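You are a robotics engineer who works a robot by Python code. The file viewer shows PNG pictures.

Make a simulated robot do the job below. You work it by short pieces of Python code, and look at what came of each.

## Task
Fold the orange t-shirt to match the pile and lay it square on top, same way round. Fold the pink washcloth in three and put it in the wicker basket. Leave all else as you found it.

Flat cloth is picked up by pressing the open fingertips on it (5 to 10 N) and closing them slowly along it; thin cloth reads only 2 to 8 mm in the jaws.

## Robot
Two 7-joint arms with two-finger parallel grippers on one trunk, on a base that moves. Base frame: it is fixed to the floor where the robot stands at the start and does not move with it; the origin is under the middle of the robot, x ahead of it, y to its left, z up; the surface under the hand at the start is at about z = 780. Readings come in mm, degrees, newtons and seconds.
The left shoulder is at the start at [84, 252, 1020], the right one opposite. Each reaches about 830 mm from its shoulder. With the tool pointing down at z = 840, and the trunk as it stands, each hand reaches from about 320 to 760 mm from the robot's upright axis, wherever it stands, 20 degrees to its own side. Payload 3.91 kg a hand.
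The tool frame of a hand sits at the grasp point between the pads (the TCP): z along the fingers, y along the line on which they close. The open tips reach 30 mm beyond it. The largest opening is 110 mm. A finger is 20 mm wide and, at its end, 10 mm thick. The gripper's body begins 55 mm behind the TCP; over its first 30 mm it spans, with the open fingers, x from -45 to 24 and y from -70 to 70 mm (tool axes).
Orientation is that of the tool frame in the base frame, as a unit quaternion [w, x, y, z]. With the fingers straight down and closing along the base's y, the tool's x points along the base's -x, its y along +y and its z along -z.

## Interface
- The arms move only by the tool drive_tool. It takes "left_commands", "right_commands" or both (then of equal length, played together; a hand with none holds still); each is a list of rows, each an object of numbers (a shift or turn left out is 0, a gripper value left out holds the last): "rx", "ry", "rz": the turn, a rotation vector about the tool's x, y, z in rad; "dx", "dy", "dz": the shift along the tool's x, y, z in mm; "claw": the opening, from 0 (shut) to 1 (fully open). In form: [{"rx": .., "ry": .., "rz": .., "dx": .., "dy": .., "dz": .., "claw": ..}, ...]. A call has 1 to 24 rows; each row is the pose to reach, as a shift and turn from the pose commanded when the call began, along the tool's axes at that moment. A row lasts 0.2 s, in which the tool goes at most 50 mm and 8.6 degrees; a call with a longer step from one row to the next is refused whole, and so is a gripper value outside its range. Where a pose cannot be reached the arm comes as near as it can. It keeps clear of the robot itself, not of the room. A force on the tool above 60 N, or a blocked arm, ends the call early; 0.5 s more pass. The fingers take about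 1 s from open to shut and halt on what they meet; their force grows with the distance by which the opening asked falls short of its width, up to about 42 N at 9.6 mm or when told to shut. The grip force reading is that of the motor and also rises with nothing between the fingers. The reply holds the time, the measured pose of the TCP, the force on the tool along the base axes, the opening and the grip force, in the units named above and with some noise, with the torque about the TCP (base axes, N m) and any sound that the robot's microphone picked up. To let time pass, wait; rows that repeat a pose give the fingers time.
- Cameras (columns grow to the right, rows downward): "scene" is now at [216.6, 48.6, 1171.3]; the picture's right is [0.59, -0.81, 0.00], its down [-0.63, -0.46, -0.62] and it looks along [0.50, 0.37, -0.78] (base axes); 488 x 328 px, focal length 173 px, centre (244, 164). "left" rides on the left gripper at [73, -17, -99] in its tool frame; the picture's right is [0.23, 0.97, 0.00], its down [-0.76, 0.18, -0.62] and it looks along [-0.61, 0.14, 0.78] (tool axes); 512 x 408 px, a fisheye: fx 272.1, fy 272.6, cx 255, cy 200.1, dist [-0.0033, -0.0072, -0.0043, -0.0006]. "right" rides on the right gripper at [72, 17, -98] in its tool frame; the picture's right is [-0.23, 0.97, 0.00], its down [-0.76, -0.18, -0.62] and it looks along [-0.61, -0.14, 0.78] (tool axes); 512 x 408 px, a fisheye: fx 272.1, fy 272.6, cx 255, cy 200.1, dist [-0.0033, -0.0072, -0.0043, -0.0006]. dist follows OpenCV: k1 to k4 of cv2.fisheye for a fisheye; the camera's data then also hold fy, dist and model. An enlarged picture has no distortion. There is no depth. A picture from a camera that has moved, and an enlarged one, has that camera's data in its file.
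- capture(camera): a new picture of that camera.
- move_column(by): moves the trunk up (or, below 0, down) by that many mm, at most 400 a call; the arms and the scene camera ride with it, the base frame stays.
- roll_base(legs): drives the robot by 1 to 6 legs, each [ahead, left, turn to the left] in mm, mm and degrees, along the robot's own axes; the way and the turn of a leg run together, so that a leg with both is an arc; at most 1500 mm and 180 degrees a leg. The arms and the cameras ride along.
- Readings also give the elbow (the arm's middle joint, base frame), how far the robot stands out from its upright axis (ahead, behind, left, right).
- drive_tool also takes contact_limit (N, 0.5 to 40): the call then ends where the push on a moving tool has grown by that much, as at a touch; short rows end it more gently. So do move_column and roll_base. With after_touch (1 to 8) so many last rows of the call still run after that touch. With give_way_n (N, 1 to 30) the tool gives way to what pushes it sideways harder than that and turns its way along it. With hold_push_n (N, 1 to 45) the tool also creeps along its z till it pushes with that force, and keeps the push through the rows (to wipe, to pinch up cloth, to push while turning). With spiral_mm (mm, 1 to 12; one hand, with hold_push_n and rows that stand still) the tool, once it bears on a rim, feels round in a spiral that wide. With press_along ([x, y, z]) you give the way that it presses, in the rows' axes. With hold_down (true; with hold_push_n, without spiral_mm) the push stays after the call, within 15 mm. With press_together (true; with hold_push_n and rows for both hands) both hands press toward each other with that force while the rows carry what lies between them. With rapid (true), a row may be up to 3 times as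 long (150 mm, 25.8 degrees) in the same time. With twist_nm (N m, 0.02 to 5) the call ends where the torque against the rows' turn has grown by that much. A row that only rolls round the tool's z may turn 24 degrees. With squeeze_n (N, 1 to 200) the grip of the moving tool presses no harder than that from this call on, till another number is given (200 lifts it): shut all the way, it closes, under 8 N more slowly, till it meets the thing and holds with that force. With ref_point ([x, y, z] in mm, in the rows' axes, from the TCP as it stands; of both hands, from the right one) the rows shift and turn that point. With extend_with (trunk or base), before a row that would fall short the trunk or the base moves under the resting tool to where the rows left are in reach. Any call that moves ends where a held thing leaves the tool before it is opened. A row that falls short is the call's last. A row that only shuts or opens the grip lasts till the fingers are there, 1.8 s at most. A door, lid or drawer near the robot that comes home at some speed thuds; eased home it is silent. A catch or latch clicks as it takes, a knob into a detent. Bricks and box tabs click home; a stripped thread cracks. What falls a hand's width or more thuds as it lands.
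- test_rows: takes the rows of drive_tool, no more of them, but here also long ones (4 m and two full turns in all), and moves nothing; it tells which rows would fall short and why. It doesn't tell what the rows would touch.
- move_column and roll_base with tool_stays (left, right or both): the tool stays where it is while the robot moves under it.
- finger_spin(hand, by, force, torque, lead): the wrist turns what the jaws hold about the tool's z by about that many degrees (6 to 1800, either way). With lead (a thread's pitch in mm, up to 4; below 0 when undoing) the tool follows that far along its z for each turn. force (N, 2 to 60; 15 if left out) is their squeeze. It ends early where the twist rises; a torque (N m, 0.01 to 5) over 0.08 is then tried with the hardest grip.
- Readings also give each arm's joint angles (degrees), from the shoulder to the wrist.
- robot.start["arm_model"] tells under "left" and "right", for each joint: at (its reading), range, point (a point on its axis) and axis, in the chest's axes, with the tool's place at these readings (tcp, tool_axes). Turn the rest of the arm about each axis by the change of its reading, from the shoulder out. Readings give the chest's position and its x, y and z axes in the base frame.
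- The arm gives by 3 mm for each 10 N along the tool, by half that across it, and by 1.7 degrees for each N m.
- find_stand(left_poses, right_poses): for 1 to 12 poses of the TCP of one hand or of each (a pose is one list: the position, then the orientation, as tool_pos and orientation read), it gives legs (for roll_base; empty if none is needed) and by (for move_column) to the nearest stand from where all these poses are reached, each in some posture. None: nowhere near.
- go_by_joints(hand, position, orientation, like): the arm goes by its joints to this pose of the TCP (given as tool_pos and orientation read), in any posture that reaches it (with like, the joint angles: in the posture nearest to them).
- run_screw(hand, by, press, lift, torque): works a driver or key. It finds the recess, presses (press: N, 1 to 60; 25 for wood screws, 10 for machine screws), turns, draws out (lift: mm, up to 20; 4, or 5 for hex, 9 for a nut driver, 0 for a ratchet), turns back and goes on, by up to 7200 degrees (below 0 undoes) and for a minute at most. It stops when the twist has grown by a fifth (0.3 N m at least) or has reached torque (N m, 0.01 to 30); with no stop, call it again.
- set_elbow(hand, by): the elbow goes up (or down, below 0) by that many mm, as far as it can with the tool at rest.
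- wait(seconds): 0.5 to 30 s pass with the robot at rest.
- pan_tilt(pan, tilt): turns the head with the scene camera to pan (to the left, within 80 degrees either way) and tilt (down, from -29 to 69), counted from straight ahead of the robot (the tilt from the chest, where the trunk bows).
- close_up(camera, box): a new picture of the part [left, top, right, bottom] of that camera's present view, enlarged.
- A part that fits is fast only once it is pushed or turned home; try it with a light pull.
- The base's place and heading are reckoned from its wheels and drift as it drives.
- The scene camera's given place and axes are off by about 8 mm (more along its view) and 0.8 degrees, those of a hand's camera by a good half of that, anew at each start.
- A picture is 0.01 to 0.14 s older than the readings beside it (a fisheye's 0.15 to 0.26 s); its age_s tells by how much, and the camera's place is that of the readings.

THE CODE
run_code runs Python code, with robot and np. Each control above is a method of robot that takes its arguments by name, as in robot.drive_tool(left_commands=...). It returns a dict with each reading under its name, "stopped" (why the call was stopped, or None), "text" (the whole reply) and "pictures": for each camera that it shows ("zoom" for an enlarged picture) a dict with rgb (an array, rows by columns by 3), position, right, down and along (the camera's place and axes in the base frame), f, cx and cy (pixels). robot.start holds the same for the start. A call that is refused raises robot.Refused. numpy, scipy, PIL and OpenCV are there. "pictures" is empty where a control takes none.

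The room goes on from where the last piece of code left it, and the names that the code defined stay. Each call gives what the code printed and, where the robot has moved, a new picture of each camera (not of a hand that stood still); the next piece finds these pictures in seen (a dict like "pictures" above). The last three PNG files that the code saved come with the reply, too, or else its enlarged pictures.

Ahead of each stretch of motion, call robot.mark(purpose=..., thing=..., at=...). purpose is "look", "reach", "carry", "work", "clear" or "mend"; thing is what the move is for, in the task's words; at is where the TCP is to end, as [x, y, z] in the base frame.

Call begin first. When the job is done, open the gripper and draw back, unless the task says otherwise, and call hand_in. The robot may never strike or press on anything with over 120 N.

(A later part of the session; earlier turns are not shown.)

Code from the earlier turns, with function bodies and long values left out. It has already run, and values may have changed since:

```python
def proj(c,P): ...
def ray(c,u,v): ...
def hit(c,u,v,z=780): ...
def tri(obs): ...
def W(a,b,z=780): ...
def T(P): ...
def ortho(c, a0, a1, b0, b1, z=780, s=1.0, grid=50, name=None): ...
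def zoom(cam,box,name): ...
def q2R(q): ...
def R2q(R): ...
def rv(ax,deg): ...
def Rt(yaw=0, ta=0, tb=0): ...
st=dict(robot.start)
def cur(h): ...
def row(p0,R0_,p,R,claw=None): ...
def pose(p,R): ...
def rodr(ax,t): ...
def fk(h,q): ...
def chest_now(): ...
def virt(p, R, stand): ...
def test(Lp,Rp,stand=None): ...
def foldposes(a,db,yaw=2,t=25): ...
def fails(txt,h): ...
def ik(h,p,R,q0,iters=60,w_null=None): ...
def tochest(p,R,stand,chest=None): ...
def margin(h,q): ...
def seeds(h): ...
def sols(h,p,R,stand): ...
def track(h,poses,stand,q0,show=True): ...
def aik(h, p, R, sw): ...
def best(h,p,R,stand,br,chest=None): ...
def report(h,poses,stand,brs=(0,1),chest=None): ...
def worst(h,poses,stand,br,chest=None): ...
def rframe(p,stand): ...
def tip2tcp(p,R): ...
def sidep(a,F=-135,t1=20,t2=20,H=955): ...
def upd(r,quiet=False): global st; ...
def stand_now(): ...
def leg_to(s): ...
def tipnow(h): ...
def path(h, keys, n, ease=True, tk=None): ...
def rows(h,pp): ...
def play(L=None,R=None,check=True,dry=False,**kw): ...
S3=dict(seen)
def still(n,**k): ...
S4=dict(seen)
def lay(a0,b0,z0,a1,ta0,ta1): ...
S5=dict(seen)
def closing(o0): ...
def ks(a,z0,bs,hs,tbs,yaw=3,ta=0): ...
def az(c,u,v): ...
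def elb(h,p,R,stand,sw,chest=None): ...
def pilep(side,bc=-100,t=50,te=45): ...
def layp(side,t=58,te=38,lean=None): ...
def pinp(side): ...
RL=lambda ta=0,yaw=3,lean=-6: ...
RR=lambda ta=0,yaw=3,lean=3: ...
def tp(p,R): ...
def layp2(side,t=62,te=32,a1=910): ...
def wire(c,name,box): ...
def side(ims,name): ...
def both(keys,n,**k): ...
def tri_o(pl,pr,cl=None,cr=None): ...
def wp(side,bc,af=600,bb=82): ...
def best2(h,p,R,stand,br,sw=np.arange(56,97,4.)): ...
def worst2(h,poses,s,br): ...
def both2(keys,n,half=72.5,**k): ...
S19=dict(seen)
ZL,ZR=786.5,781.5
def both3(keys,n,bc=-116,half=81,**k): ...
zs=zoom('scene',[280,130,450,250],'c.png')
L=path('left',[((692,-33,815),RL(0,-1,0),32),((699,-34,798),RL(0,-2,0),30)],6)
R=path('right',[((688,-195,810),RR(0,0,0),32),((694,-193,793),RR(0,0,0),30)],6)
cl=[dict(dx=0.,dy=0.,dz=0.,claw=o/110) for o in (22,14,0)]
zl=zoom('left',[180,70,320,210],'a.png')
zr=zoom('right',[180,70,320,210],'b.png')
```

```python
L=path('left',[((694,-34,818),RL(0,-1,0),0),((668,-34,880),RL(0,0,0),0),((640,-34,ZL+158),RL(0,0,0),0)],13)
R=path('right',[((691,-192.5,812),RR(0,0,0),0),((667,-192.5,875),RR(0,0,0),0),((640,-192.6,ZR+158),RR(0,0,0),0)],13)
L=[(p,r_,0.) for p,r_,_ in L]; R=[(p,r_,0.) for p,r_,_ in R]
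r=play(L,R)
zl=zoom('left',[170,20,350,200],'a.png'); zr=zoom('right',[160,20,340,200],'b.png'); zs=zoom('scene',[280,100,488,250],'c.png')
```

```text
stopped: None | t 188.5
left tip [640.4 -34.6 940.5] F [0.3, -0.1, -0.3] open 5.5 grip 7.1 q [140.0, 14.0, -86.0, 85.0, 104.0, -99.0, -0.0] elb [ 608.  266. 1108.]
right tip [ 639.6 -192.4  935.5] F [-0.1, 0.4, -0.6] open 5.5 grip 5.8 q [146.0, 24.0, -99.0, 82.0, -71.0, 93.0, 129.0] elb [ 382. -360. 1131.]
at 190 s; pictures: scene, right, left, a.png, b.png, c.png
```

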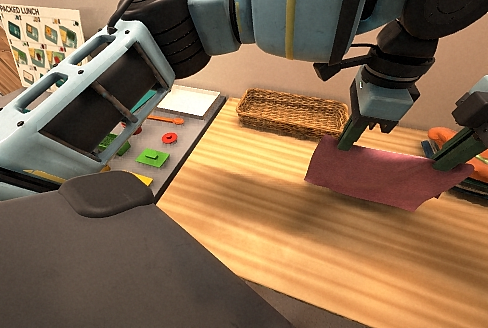

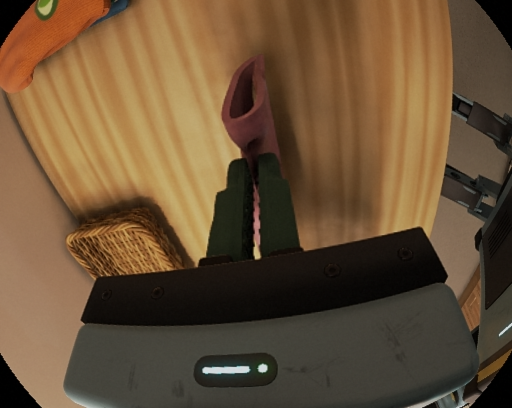

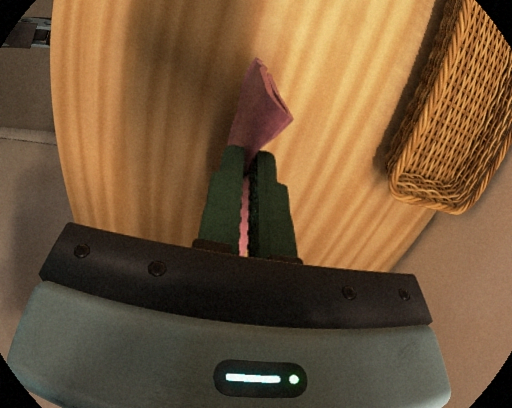

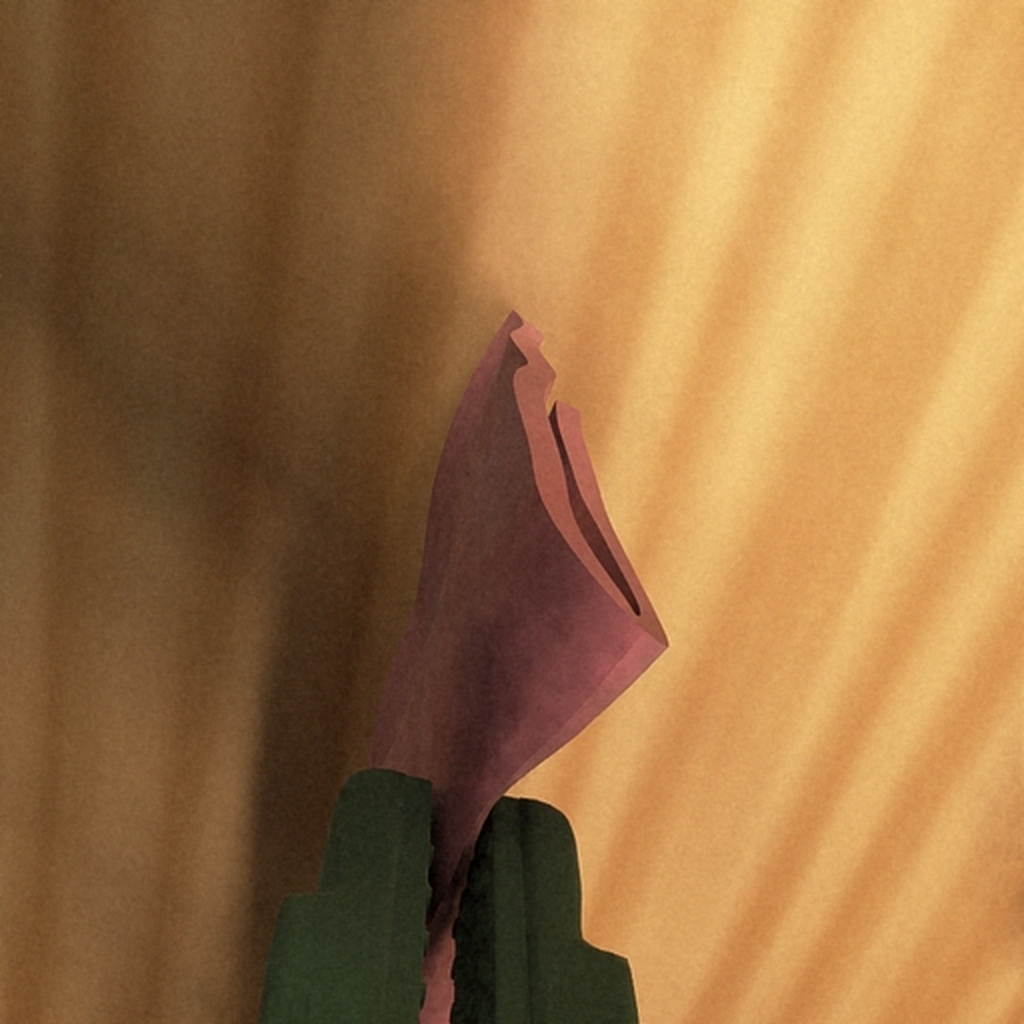

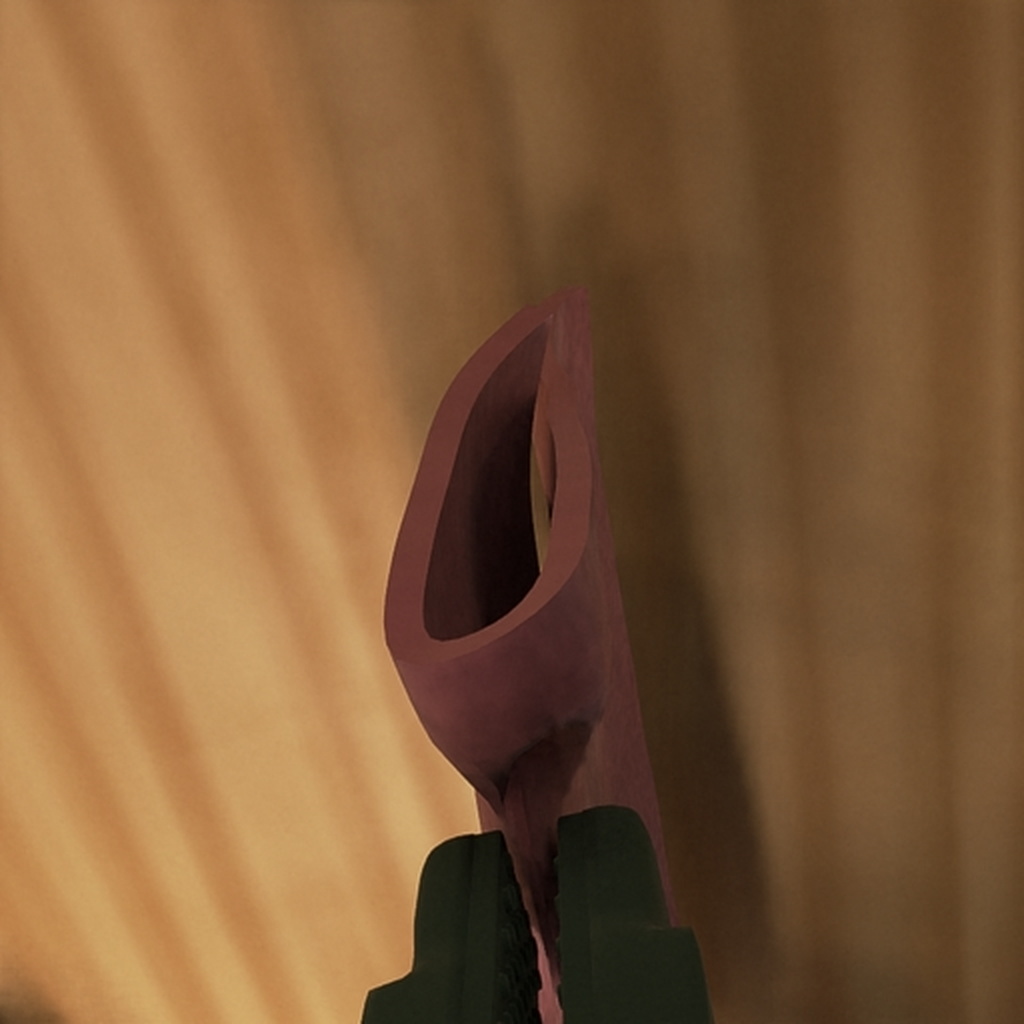

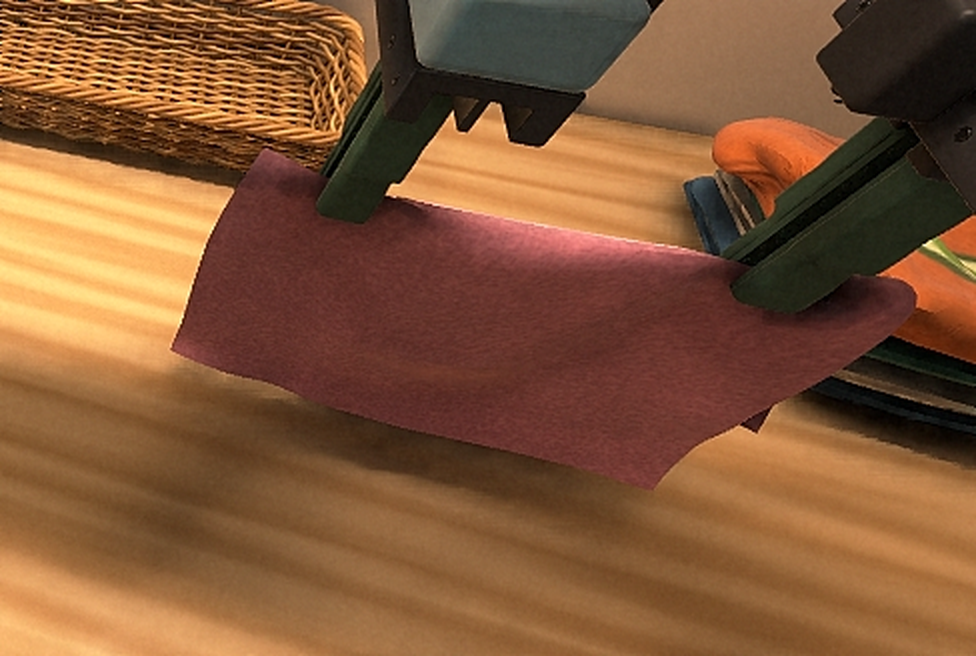

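```python
for n,o in dict(L=[(zs,172/2,348/2),(zl,514/2,311/2)],R=[(zs,653/2,490/2),(zr,585/2,287/2)],apexL=[(zs,263/2,149/2),(zl,668/2,645/2)]).items():
    P,e=tri(o); print(n,T(P).round(),np.round(e,1))
# the scene camera against the finger tips, for its bias
for h,uv in (('left',(343,220)),('right',(770,310))):
    t=tipnow(h); print(h,t.round(),proj(zs,W(t[0]-12,t[1],t[2]))*2,uv)
for a in (625,632,640):
    for n,uv in (('L',(172,348)),('M',(430,433)),('R',(653,490))):
        p=T(zs['position']); d=T(ray(zs,uv[0]/2,uv[1]/2)); print(a,n,(p+d*(a-p[0])/d[0]).round(),end='  ')
    print()
```

```text
L [640.   3. 790.] [4.6 4.6]
R [ 623. -230.  802.] [2.2 2.2]
apexL [654.   1. 939.] [7.6 7.6]
left [640. -35. 941.] [368.38962122 200.32919256] (343, 220)
right [ 640. -192.  936.] [798.8956404  303.53508419] (770, 310)
625 L [625.  12. 810.]  625 M [ 625. -131.  795.]  625 R [ 625. -236.  796.]  
632 L [632.  10. 801.]  632 M [ 632. -136.  785.]  632 R [ 632. -244.  787.]  
640 L [640.   8. 790.]  640 M [ 640. -142.  774.]  640 R [ 640. -253.  776.]
at 190 s; pictures: none, as the robot has not moved
```

```python
robot.mark(purpose='work',thing='pink washcloth',at=W(653,-113,828).tolist())
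L,R=both3([(650,133,0),(682,97,0),(711,66,3),(686,41,11),(662,17,20)],22,bc=-113.4,half=79.2)
r=play(L,R)
zl=zoom('left',[140,20,340,220],'a.png'); zr=zoom('right',[150,20,350,220],'b.png'); zs=zoom('scene',[280,130,450,250],'c.png')
```

```text
stopped: None | t 195.4
left tip [662.2 -34.4 803.3] F [0.5, -0.1, -0.1] open 5.5 grip 6.6 q [132.0, 15.0, -101.0, 100.0, 76.0, -85.0, 14.0] elb [ 617.  269. 1058.]
right tip [ 662.3 -192.1  798.9] F [0.1, 0.0, 0.1] open 5.5 grip 5.6 q [137.0, 32.0, -108.0, 101.0, -99.0, 64.0, 145.0] elb [ 367. -400. 1072.]
at 195 s; pictures: scene, right, left, a.png, b.png, c.png
```

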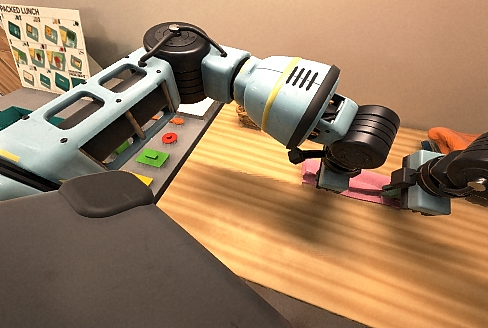

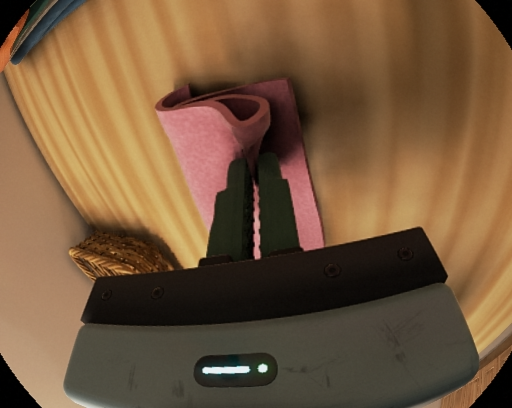

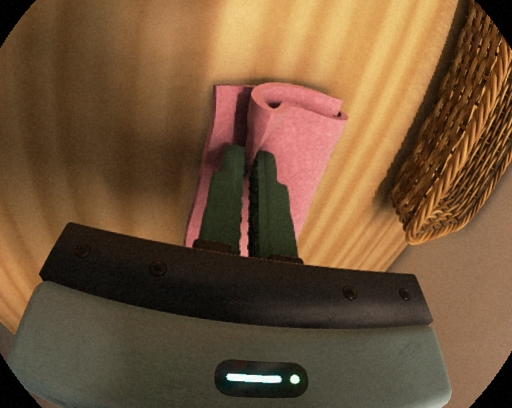

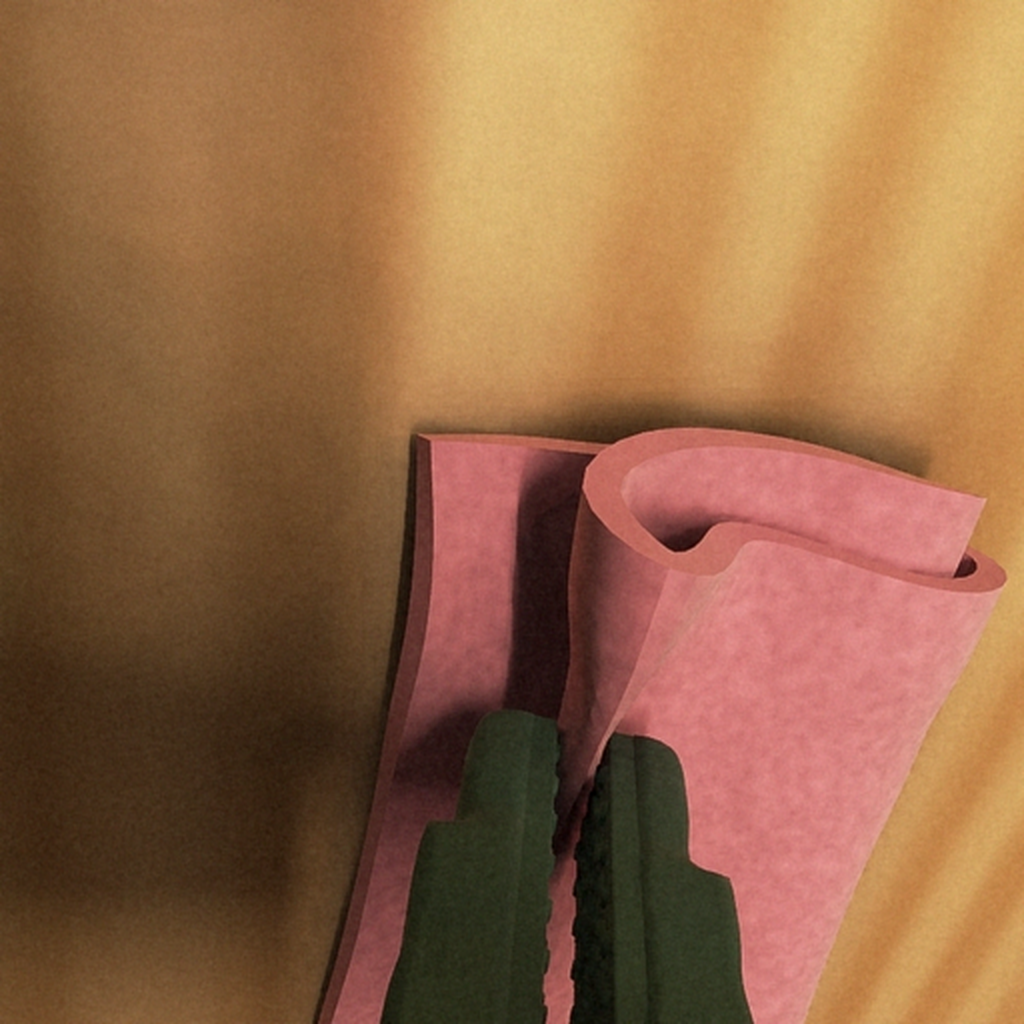

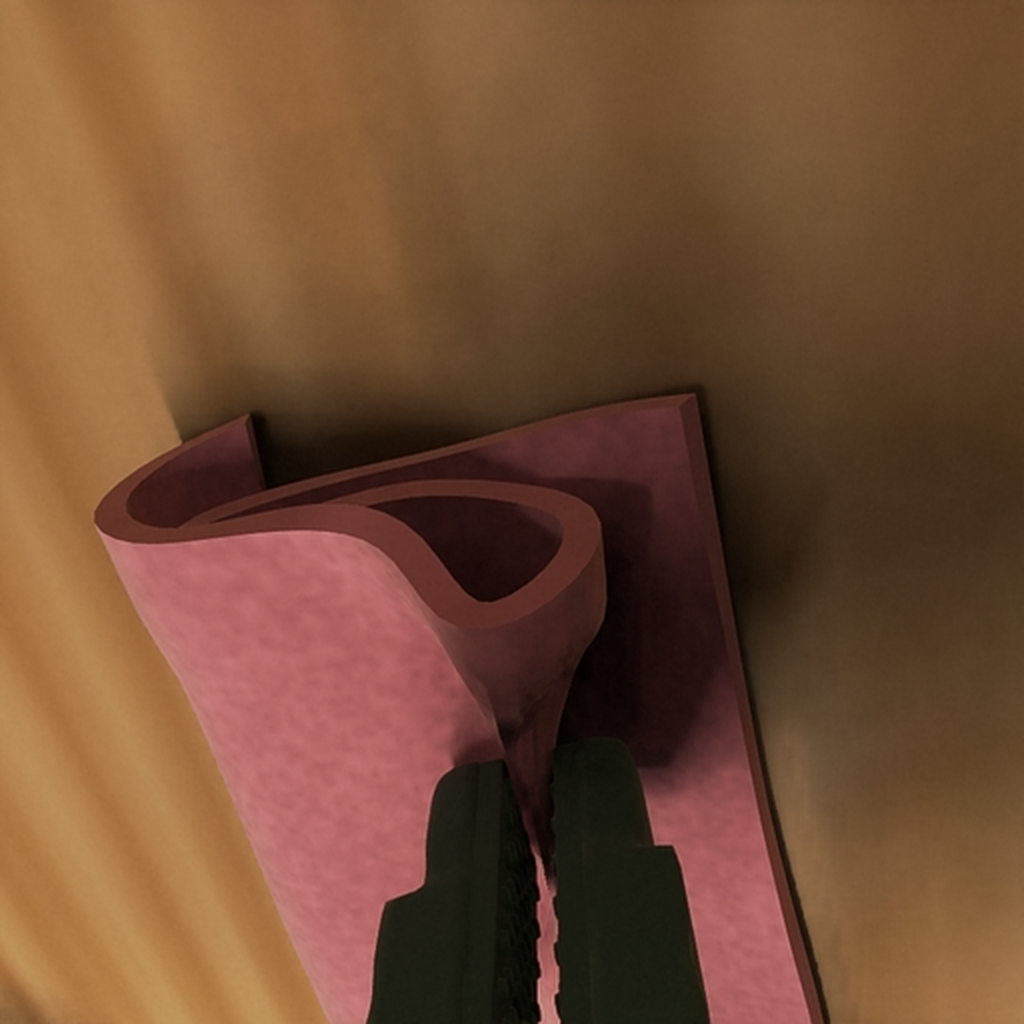

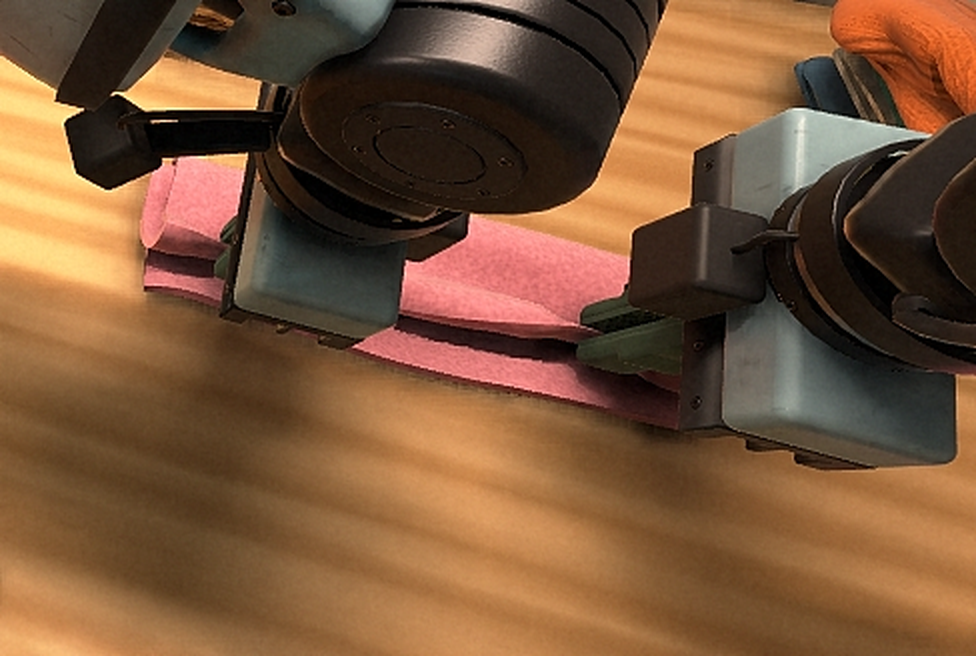

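```python
for n,(u,v,z) in dict(bottom_edge=(422,437,789),fold2=(985,498,795),top_curl=(1005,578,798),held_loop=(585,485,805)).items(): print('L',n,(T(hit(zl,u/2,v/2,z))+[5,0,0]).round())
for n,(u,v,z) in dict(bottom_edge=(695,396,784),fold2=(180,528,790),top_curl=(95,520,793),flap_corner=(250,415,783),held_loop=(603,530,800)).items(): print('R',n,(T(hit(zr,u/2,v/2,z))-[3.5,0,0]).round())
z=zoom('right',[140,70,230,160],'a.png'); z=zoom('left',[290,70,380,160],'b.png')
```

```text
L bottom_edge [641.   1. 789.]
L fold2 [717.   5. 795.]
L top_curl [724.  -4. 798.]
L held_loop [655.   3. 805.]
R bottom_edge [ 637. -231.  784.]
R fold2 [ 708. -226.  790.]
R top_curl [ 719. -230.  793.]
R flap_corner [ 696. -237.  783.]
R held_loop [ 644. -223.  800.]
at 195 s; pictures: a.png, b.png
```

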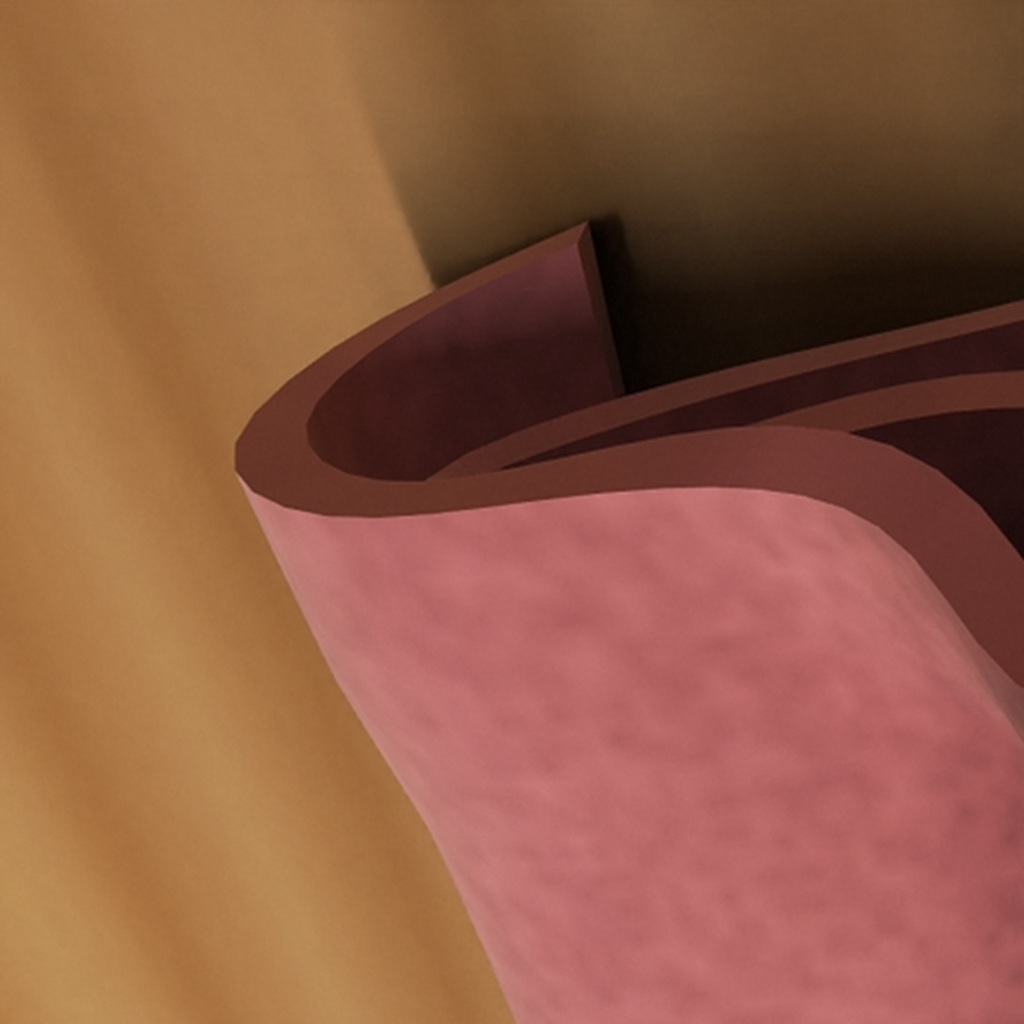

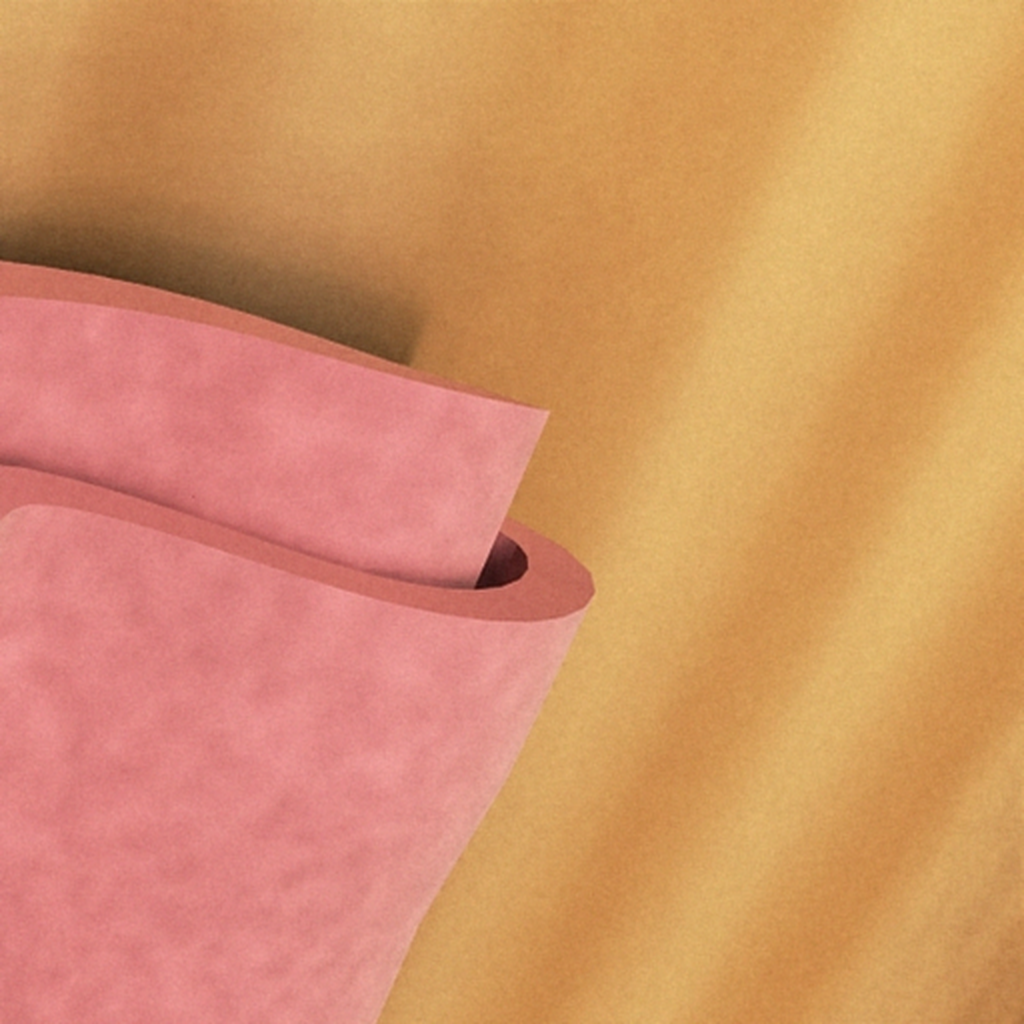

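```python
L,R=both3([(654,17,22)],3,bc=-113.4,half=79.2)
r=play(L,R)
robot.mark(purpose='clear',thing='pink washcloth',at=W(660,-113,865).tolist())
r=upd(robot.drive_tool(left_commands=still(1,claw=24/110),right_commands=still(1,claw=24/110)),True)
L=path('left',[((645,-34,ZL+42),RL(16,0,0),30),((678,-28,ZL+52),RL(0,0,0),48)],8)
R=path('right',[((645,-193,ZR+42),RR(16,0,0),30),((678,-199,ZR+52),RR(0,0,0),48)],8)
r=play(L,R)
zl=zoom('left',[140,20,360,240],'a.png'); zr=zoom('right',[150,20,370,240],'b.png'); zs=zoom('scene',[280,130,450,250],'c.png')
```

```text
stopped: None | t 196.3
left tip [653.7 -33.7 803.7] F [0.2, 0.1, 0.0] open 5.5 grip 6.3 q [133.0, 15.0, -101.0, 102.0, 75.0, -86.0, 17.0] elb [ 617.  267. 1060.]
right tip [ 654.6 -192.5  798.2] F [0.1, 0.0, 0.1] open 5.5 grip 5.2 q [137.0, 33.0, -109.0, 104.0, -101.0, 64.0, 148.0] elb [ 362. -405. 1073.]
stopped: None | t 199.2
left tip [677.7 -28.  838.8] F [-0.1, -0.3, -0.1] open 48.5 grip 0.0 q [132.0, 17.0, -93.0, 84.0, 97.0, -89.0, -5.0] elb [ 619.  276. 1057.]
right tip [ 677.8 -198.8  834.2] F [-0.4, 0.1, -0.3] open 48.5 grip 0.0 q [137.0, 20.0, -105.0, 74.0, -75.0, 84.0, 123.0] elb [ 409. -345. 1083.]
at 199 s; pictures: scene, right, left, a.png, b.png, c.png
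```

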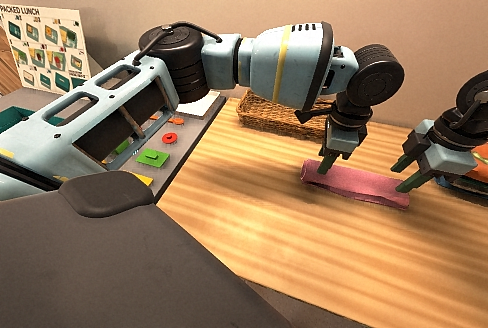

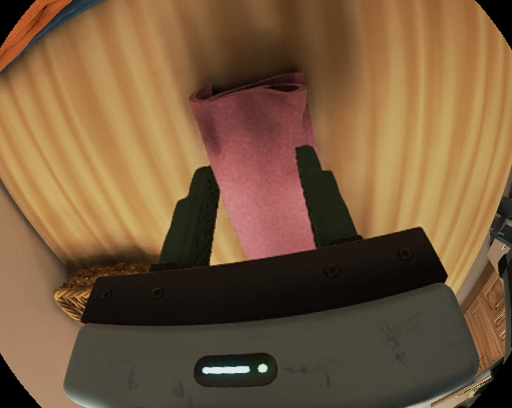

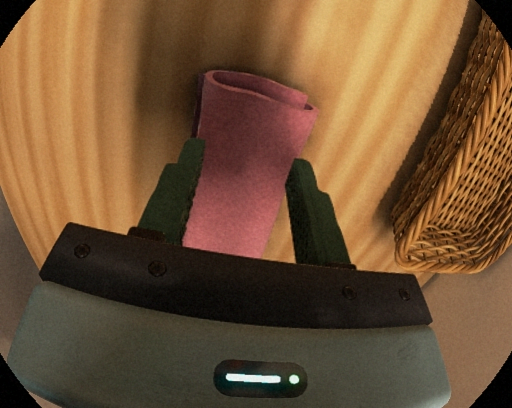

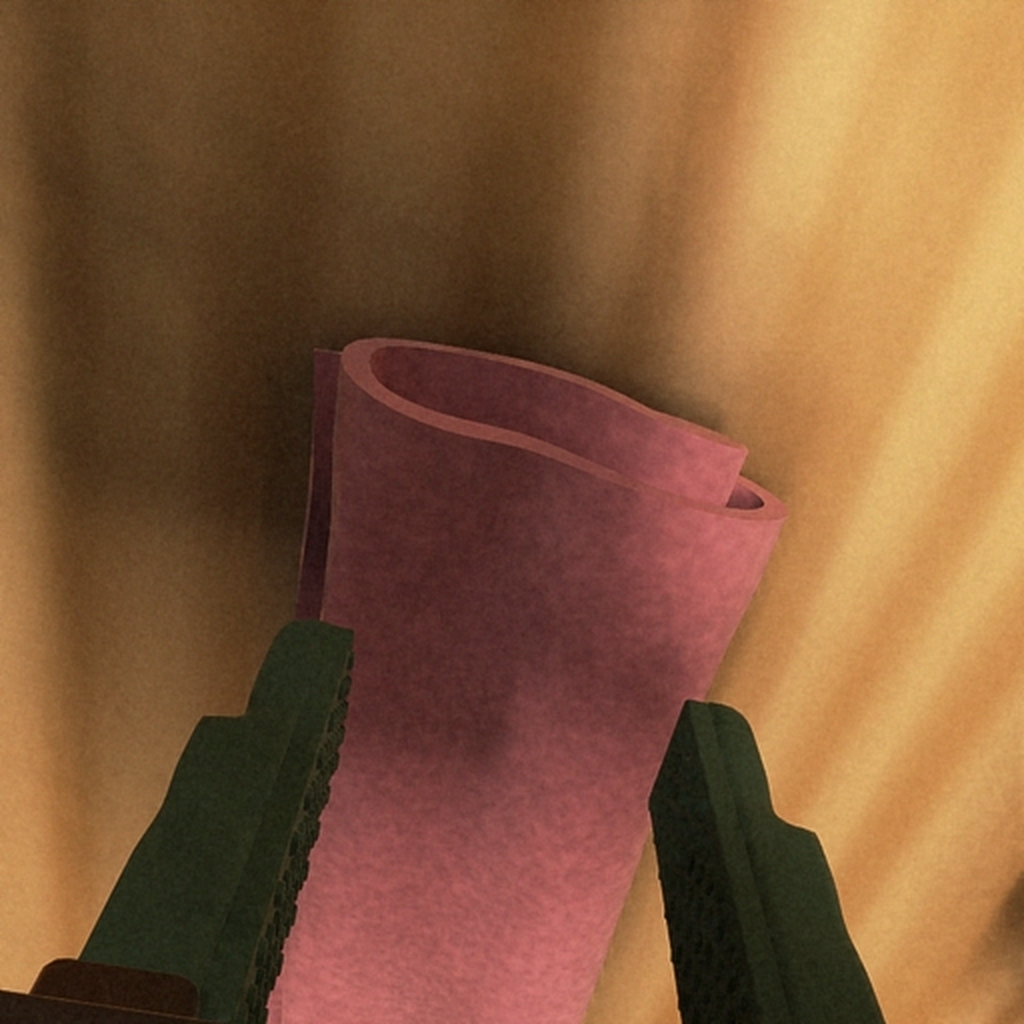

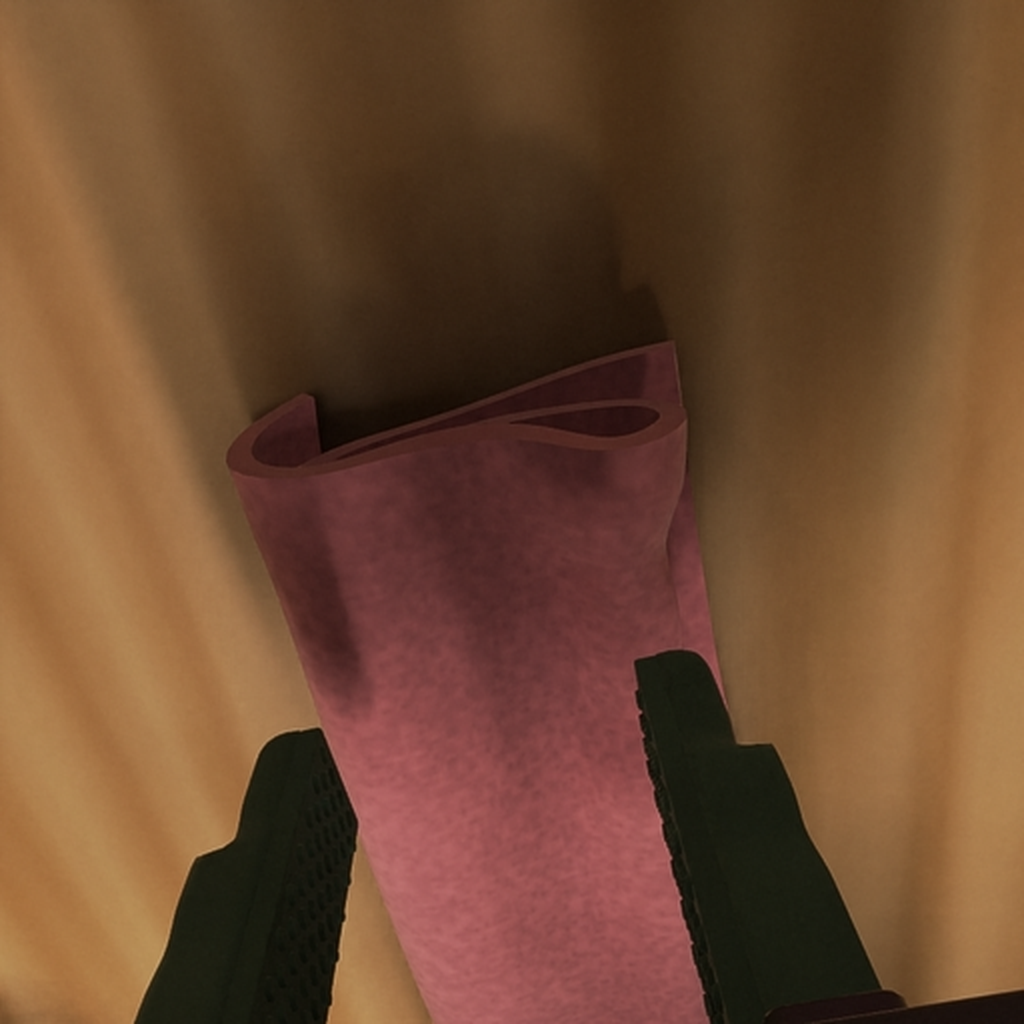

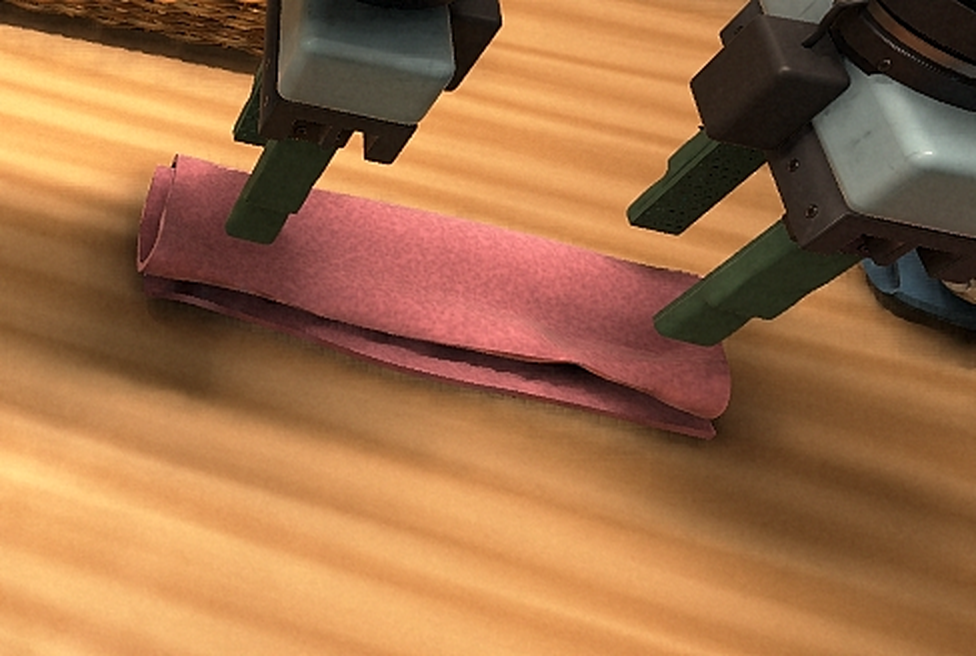

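```python
S22=dict(seen)
for n,(u,v,z) in dict(bottom_edge=(316,350,789),near_fold=(342,358,800),fold2=(746,449,795),top_curl=(785,515,798)).items(): print('L',n,(T(hit(zl,u/2,v/2,z))+[5,0,0]).round())
for n,(u,v,z) in dict(bottom_edge=(672,343,784),near_fold=(686,415,795),top_curl=(227,462,793)).items(): print('R',n,(T(hit(zr,u/2,v/2,z))-[3.5,0,0]).round())
print('leg foot',[T(hit(S3['right'],u,v,0)).round() for u,v in [(343,26),(345,37)]],[T(hit(S5['right'],u,v,0)).round() for u,v in [(339,23),(342,33)]])
print('right leg foot',T(hit(S3['right'],117,82,0)).round())
print('wheels',[rframe(hit(S4['right'],u,v,50),(91.5,21.5,-24.7)).round() for u,v in [(215,20),(250,22),(118,11),(153,12)]])
def bp(side,t=0): 
    f=RL if side>0 else RR
    return [(tip2tcp(W(a,80+85*side,z),f(t,0,0)),f(t,0,0)) for a,z in ((860,890),(880,880),(880,797))]
for s in [(230,0,8),(230,20,5),(235,10,8),(225,20,6)]:
    print(s,[(worst2('left',bp(1,t),s,0),worst2('right',bp(-1,t),s,1)) for t in (0,5)],rframe(W(428,290,0),s).round())
I=ortho(S19['scene'],760,1060,-140,300,z=842,s=2.2,grid=20); I2=ortho(S19['scene'],760,1060,-140,300,z=788,s=2.2,grid=20)
I.save('a.png'); I2.save('b.png')
```

```text
L bottom_edge [638.   1. 789.]
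L near_fold [644.   3. 800.]
L fold2 [710.   3. 795.]
L top_curl [720.  -5. 798.]
R bottom_edge [ 637. -230.  784.]
R near_fold [ 637. -222.  795.]
R top_curl [ 711. -230.  793.]
leg foot [array([423., 271.,   0.]), array([462., 273.,   0.])] [array([425., 268.,   0.]), array([462., 274.,   0.])]
right leg foot [ 446. -544.    0.]
wheels [array([143.,  70.,  50.]), array([125., 193.,  50.]), array([ 141., -294.,   50.]), array([ 140., -157.,   50.])]
(230, 0, 8) [(27, 26), (29, 22)] [236. 260.   0.]
(230, 20, 5) [(27, 27), (29, 24)] [221. 252.   0.]
(235, 10, 8) [(26, 25), (29, 21)] [230. 250.   0.]
(225, 20, 6) [(27, 27), (29, 24)] [230. 247.   0.]
at 199 s; pictures: a.png, b.png
```

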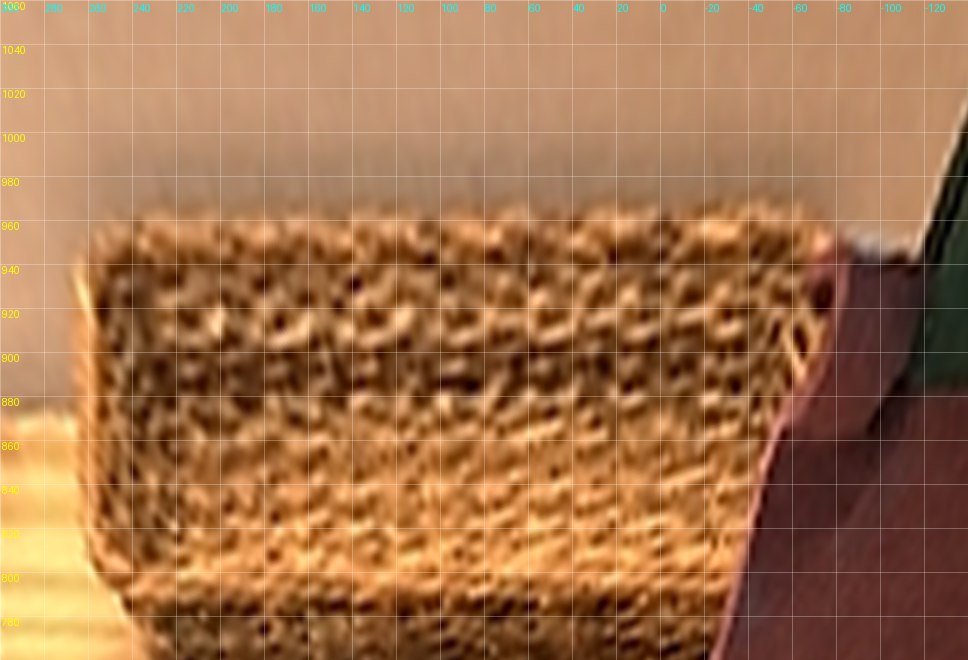

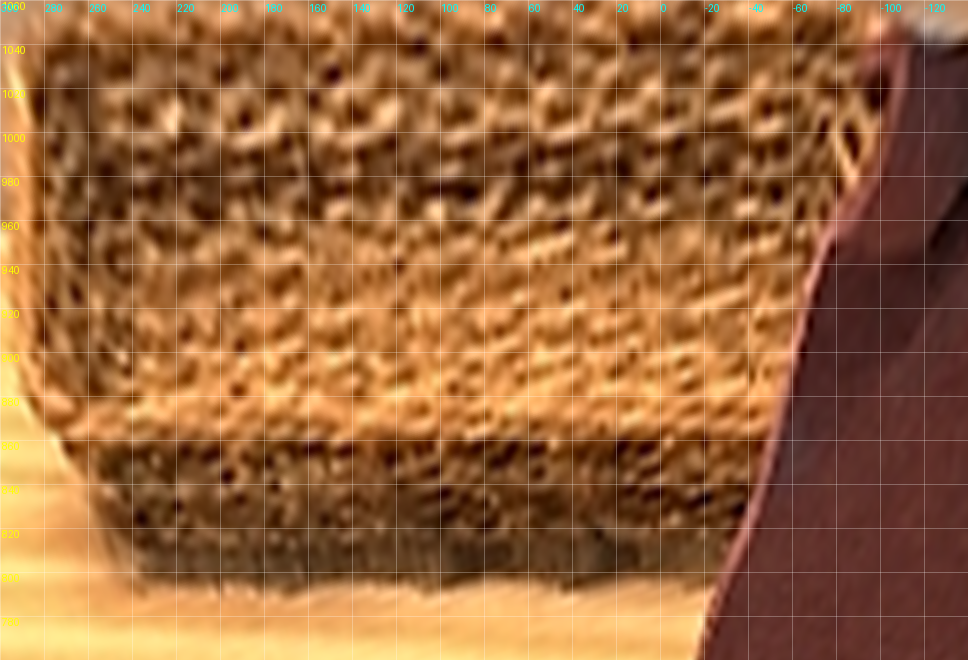

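```python
robot.mark(purpose='reach',thing='pink washcloth',at=W(677,-113,822).tolist())
L=path('left',[((679,-33,802),RL(0,-1,0),42)],4)
R=path('right',[((674,-194,797),RR(0,-1,0),42)],4)
r=play(L,R)
r=upd(robot.drive_tool(left_commands=still(6),right_commands=still(6),hold_push_n=7))
cl=[dict(dx=0.,dy=0.,dz=0.,claw=o/110) for o in (33,24,15,0)]
r=upd(robot.drive_tool(left_commands=cl,right_commands=cl,hold_push_n=7))
zl=zoom('left',[170,60,330,220],'a.png'); zr=zoom('right',[170,60,330,220],'b.png')
```

```text
stopped: None | t 200.6
left tip [678.8 -33.4 802. ] F [-0.1, 0.1, 0.9] open 42.5 grip 0.5 q [128.0, 15.0, -94.0, 82.0, 94.0, -87.0, -7.0] elb [ 619.  268. 1036.]
right tip [ 674.  -194.3  796.6] F [0.0, 0.4, -0.2] open 42.5 grip 0.6 q [134.0, 20.0, -106.0, 76.0, -78.0, 80.0, 127.0] elb [ 411. -348. 1065.]
stopped: None | t 201.9
left tip [678.9 -33.5 797.6] F [0.1, -0.8, 5.3] open 42.2 grip 0.1 q [128.0, 15.0, -95.0, 82.0, 93.0, -87.0, -7.0] elb [ 619.  268. 1033.]
right tip [ 674.4 -194.1  790.1] F [0.0, -0.4, 6.4] open 41.5 grip 0.0 q [134.0, 20.0, -107.0, 76.0, -78.0, 79.0, 127.0] elb [ 412. -349. 1062.]
stopped: None | t 204.2
left tip [678.2 -34.2 797.9] F [0.9, -2.1, 7.1] open 9.0 grip 42.0 q [127.0, 15.0, -94.0, 82.0, 93.0, -87.0, -7.0] elb [ 620.  269. 1033.]
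right tip [ 674.4 -193.7  791. ] F [-0.2, 1.9, 7.1] open 11.0 grip 39.1 q [134.0, 20.0, -107.0, 77.0, -79.0, 79.0, 128.0] elb [ 411. -349. 1062.]
at 206 s; pictures: scene, right, left, a.png, b.png
```

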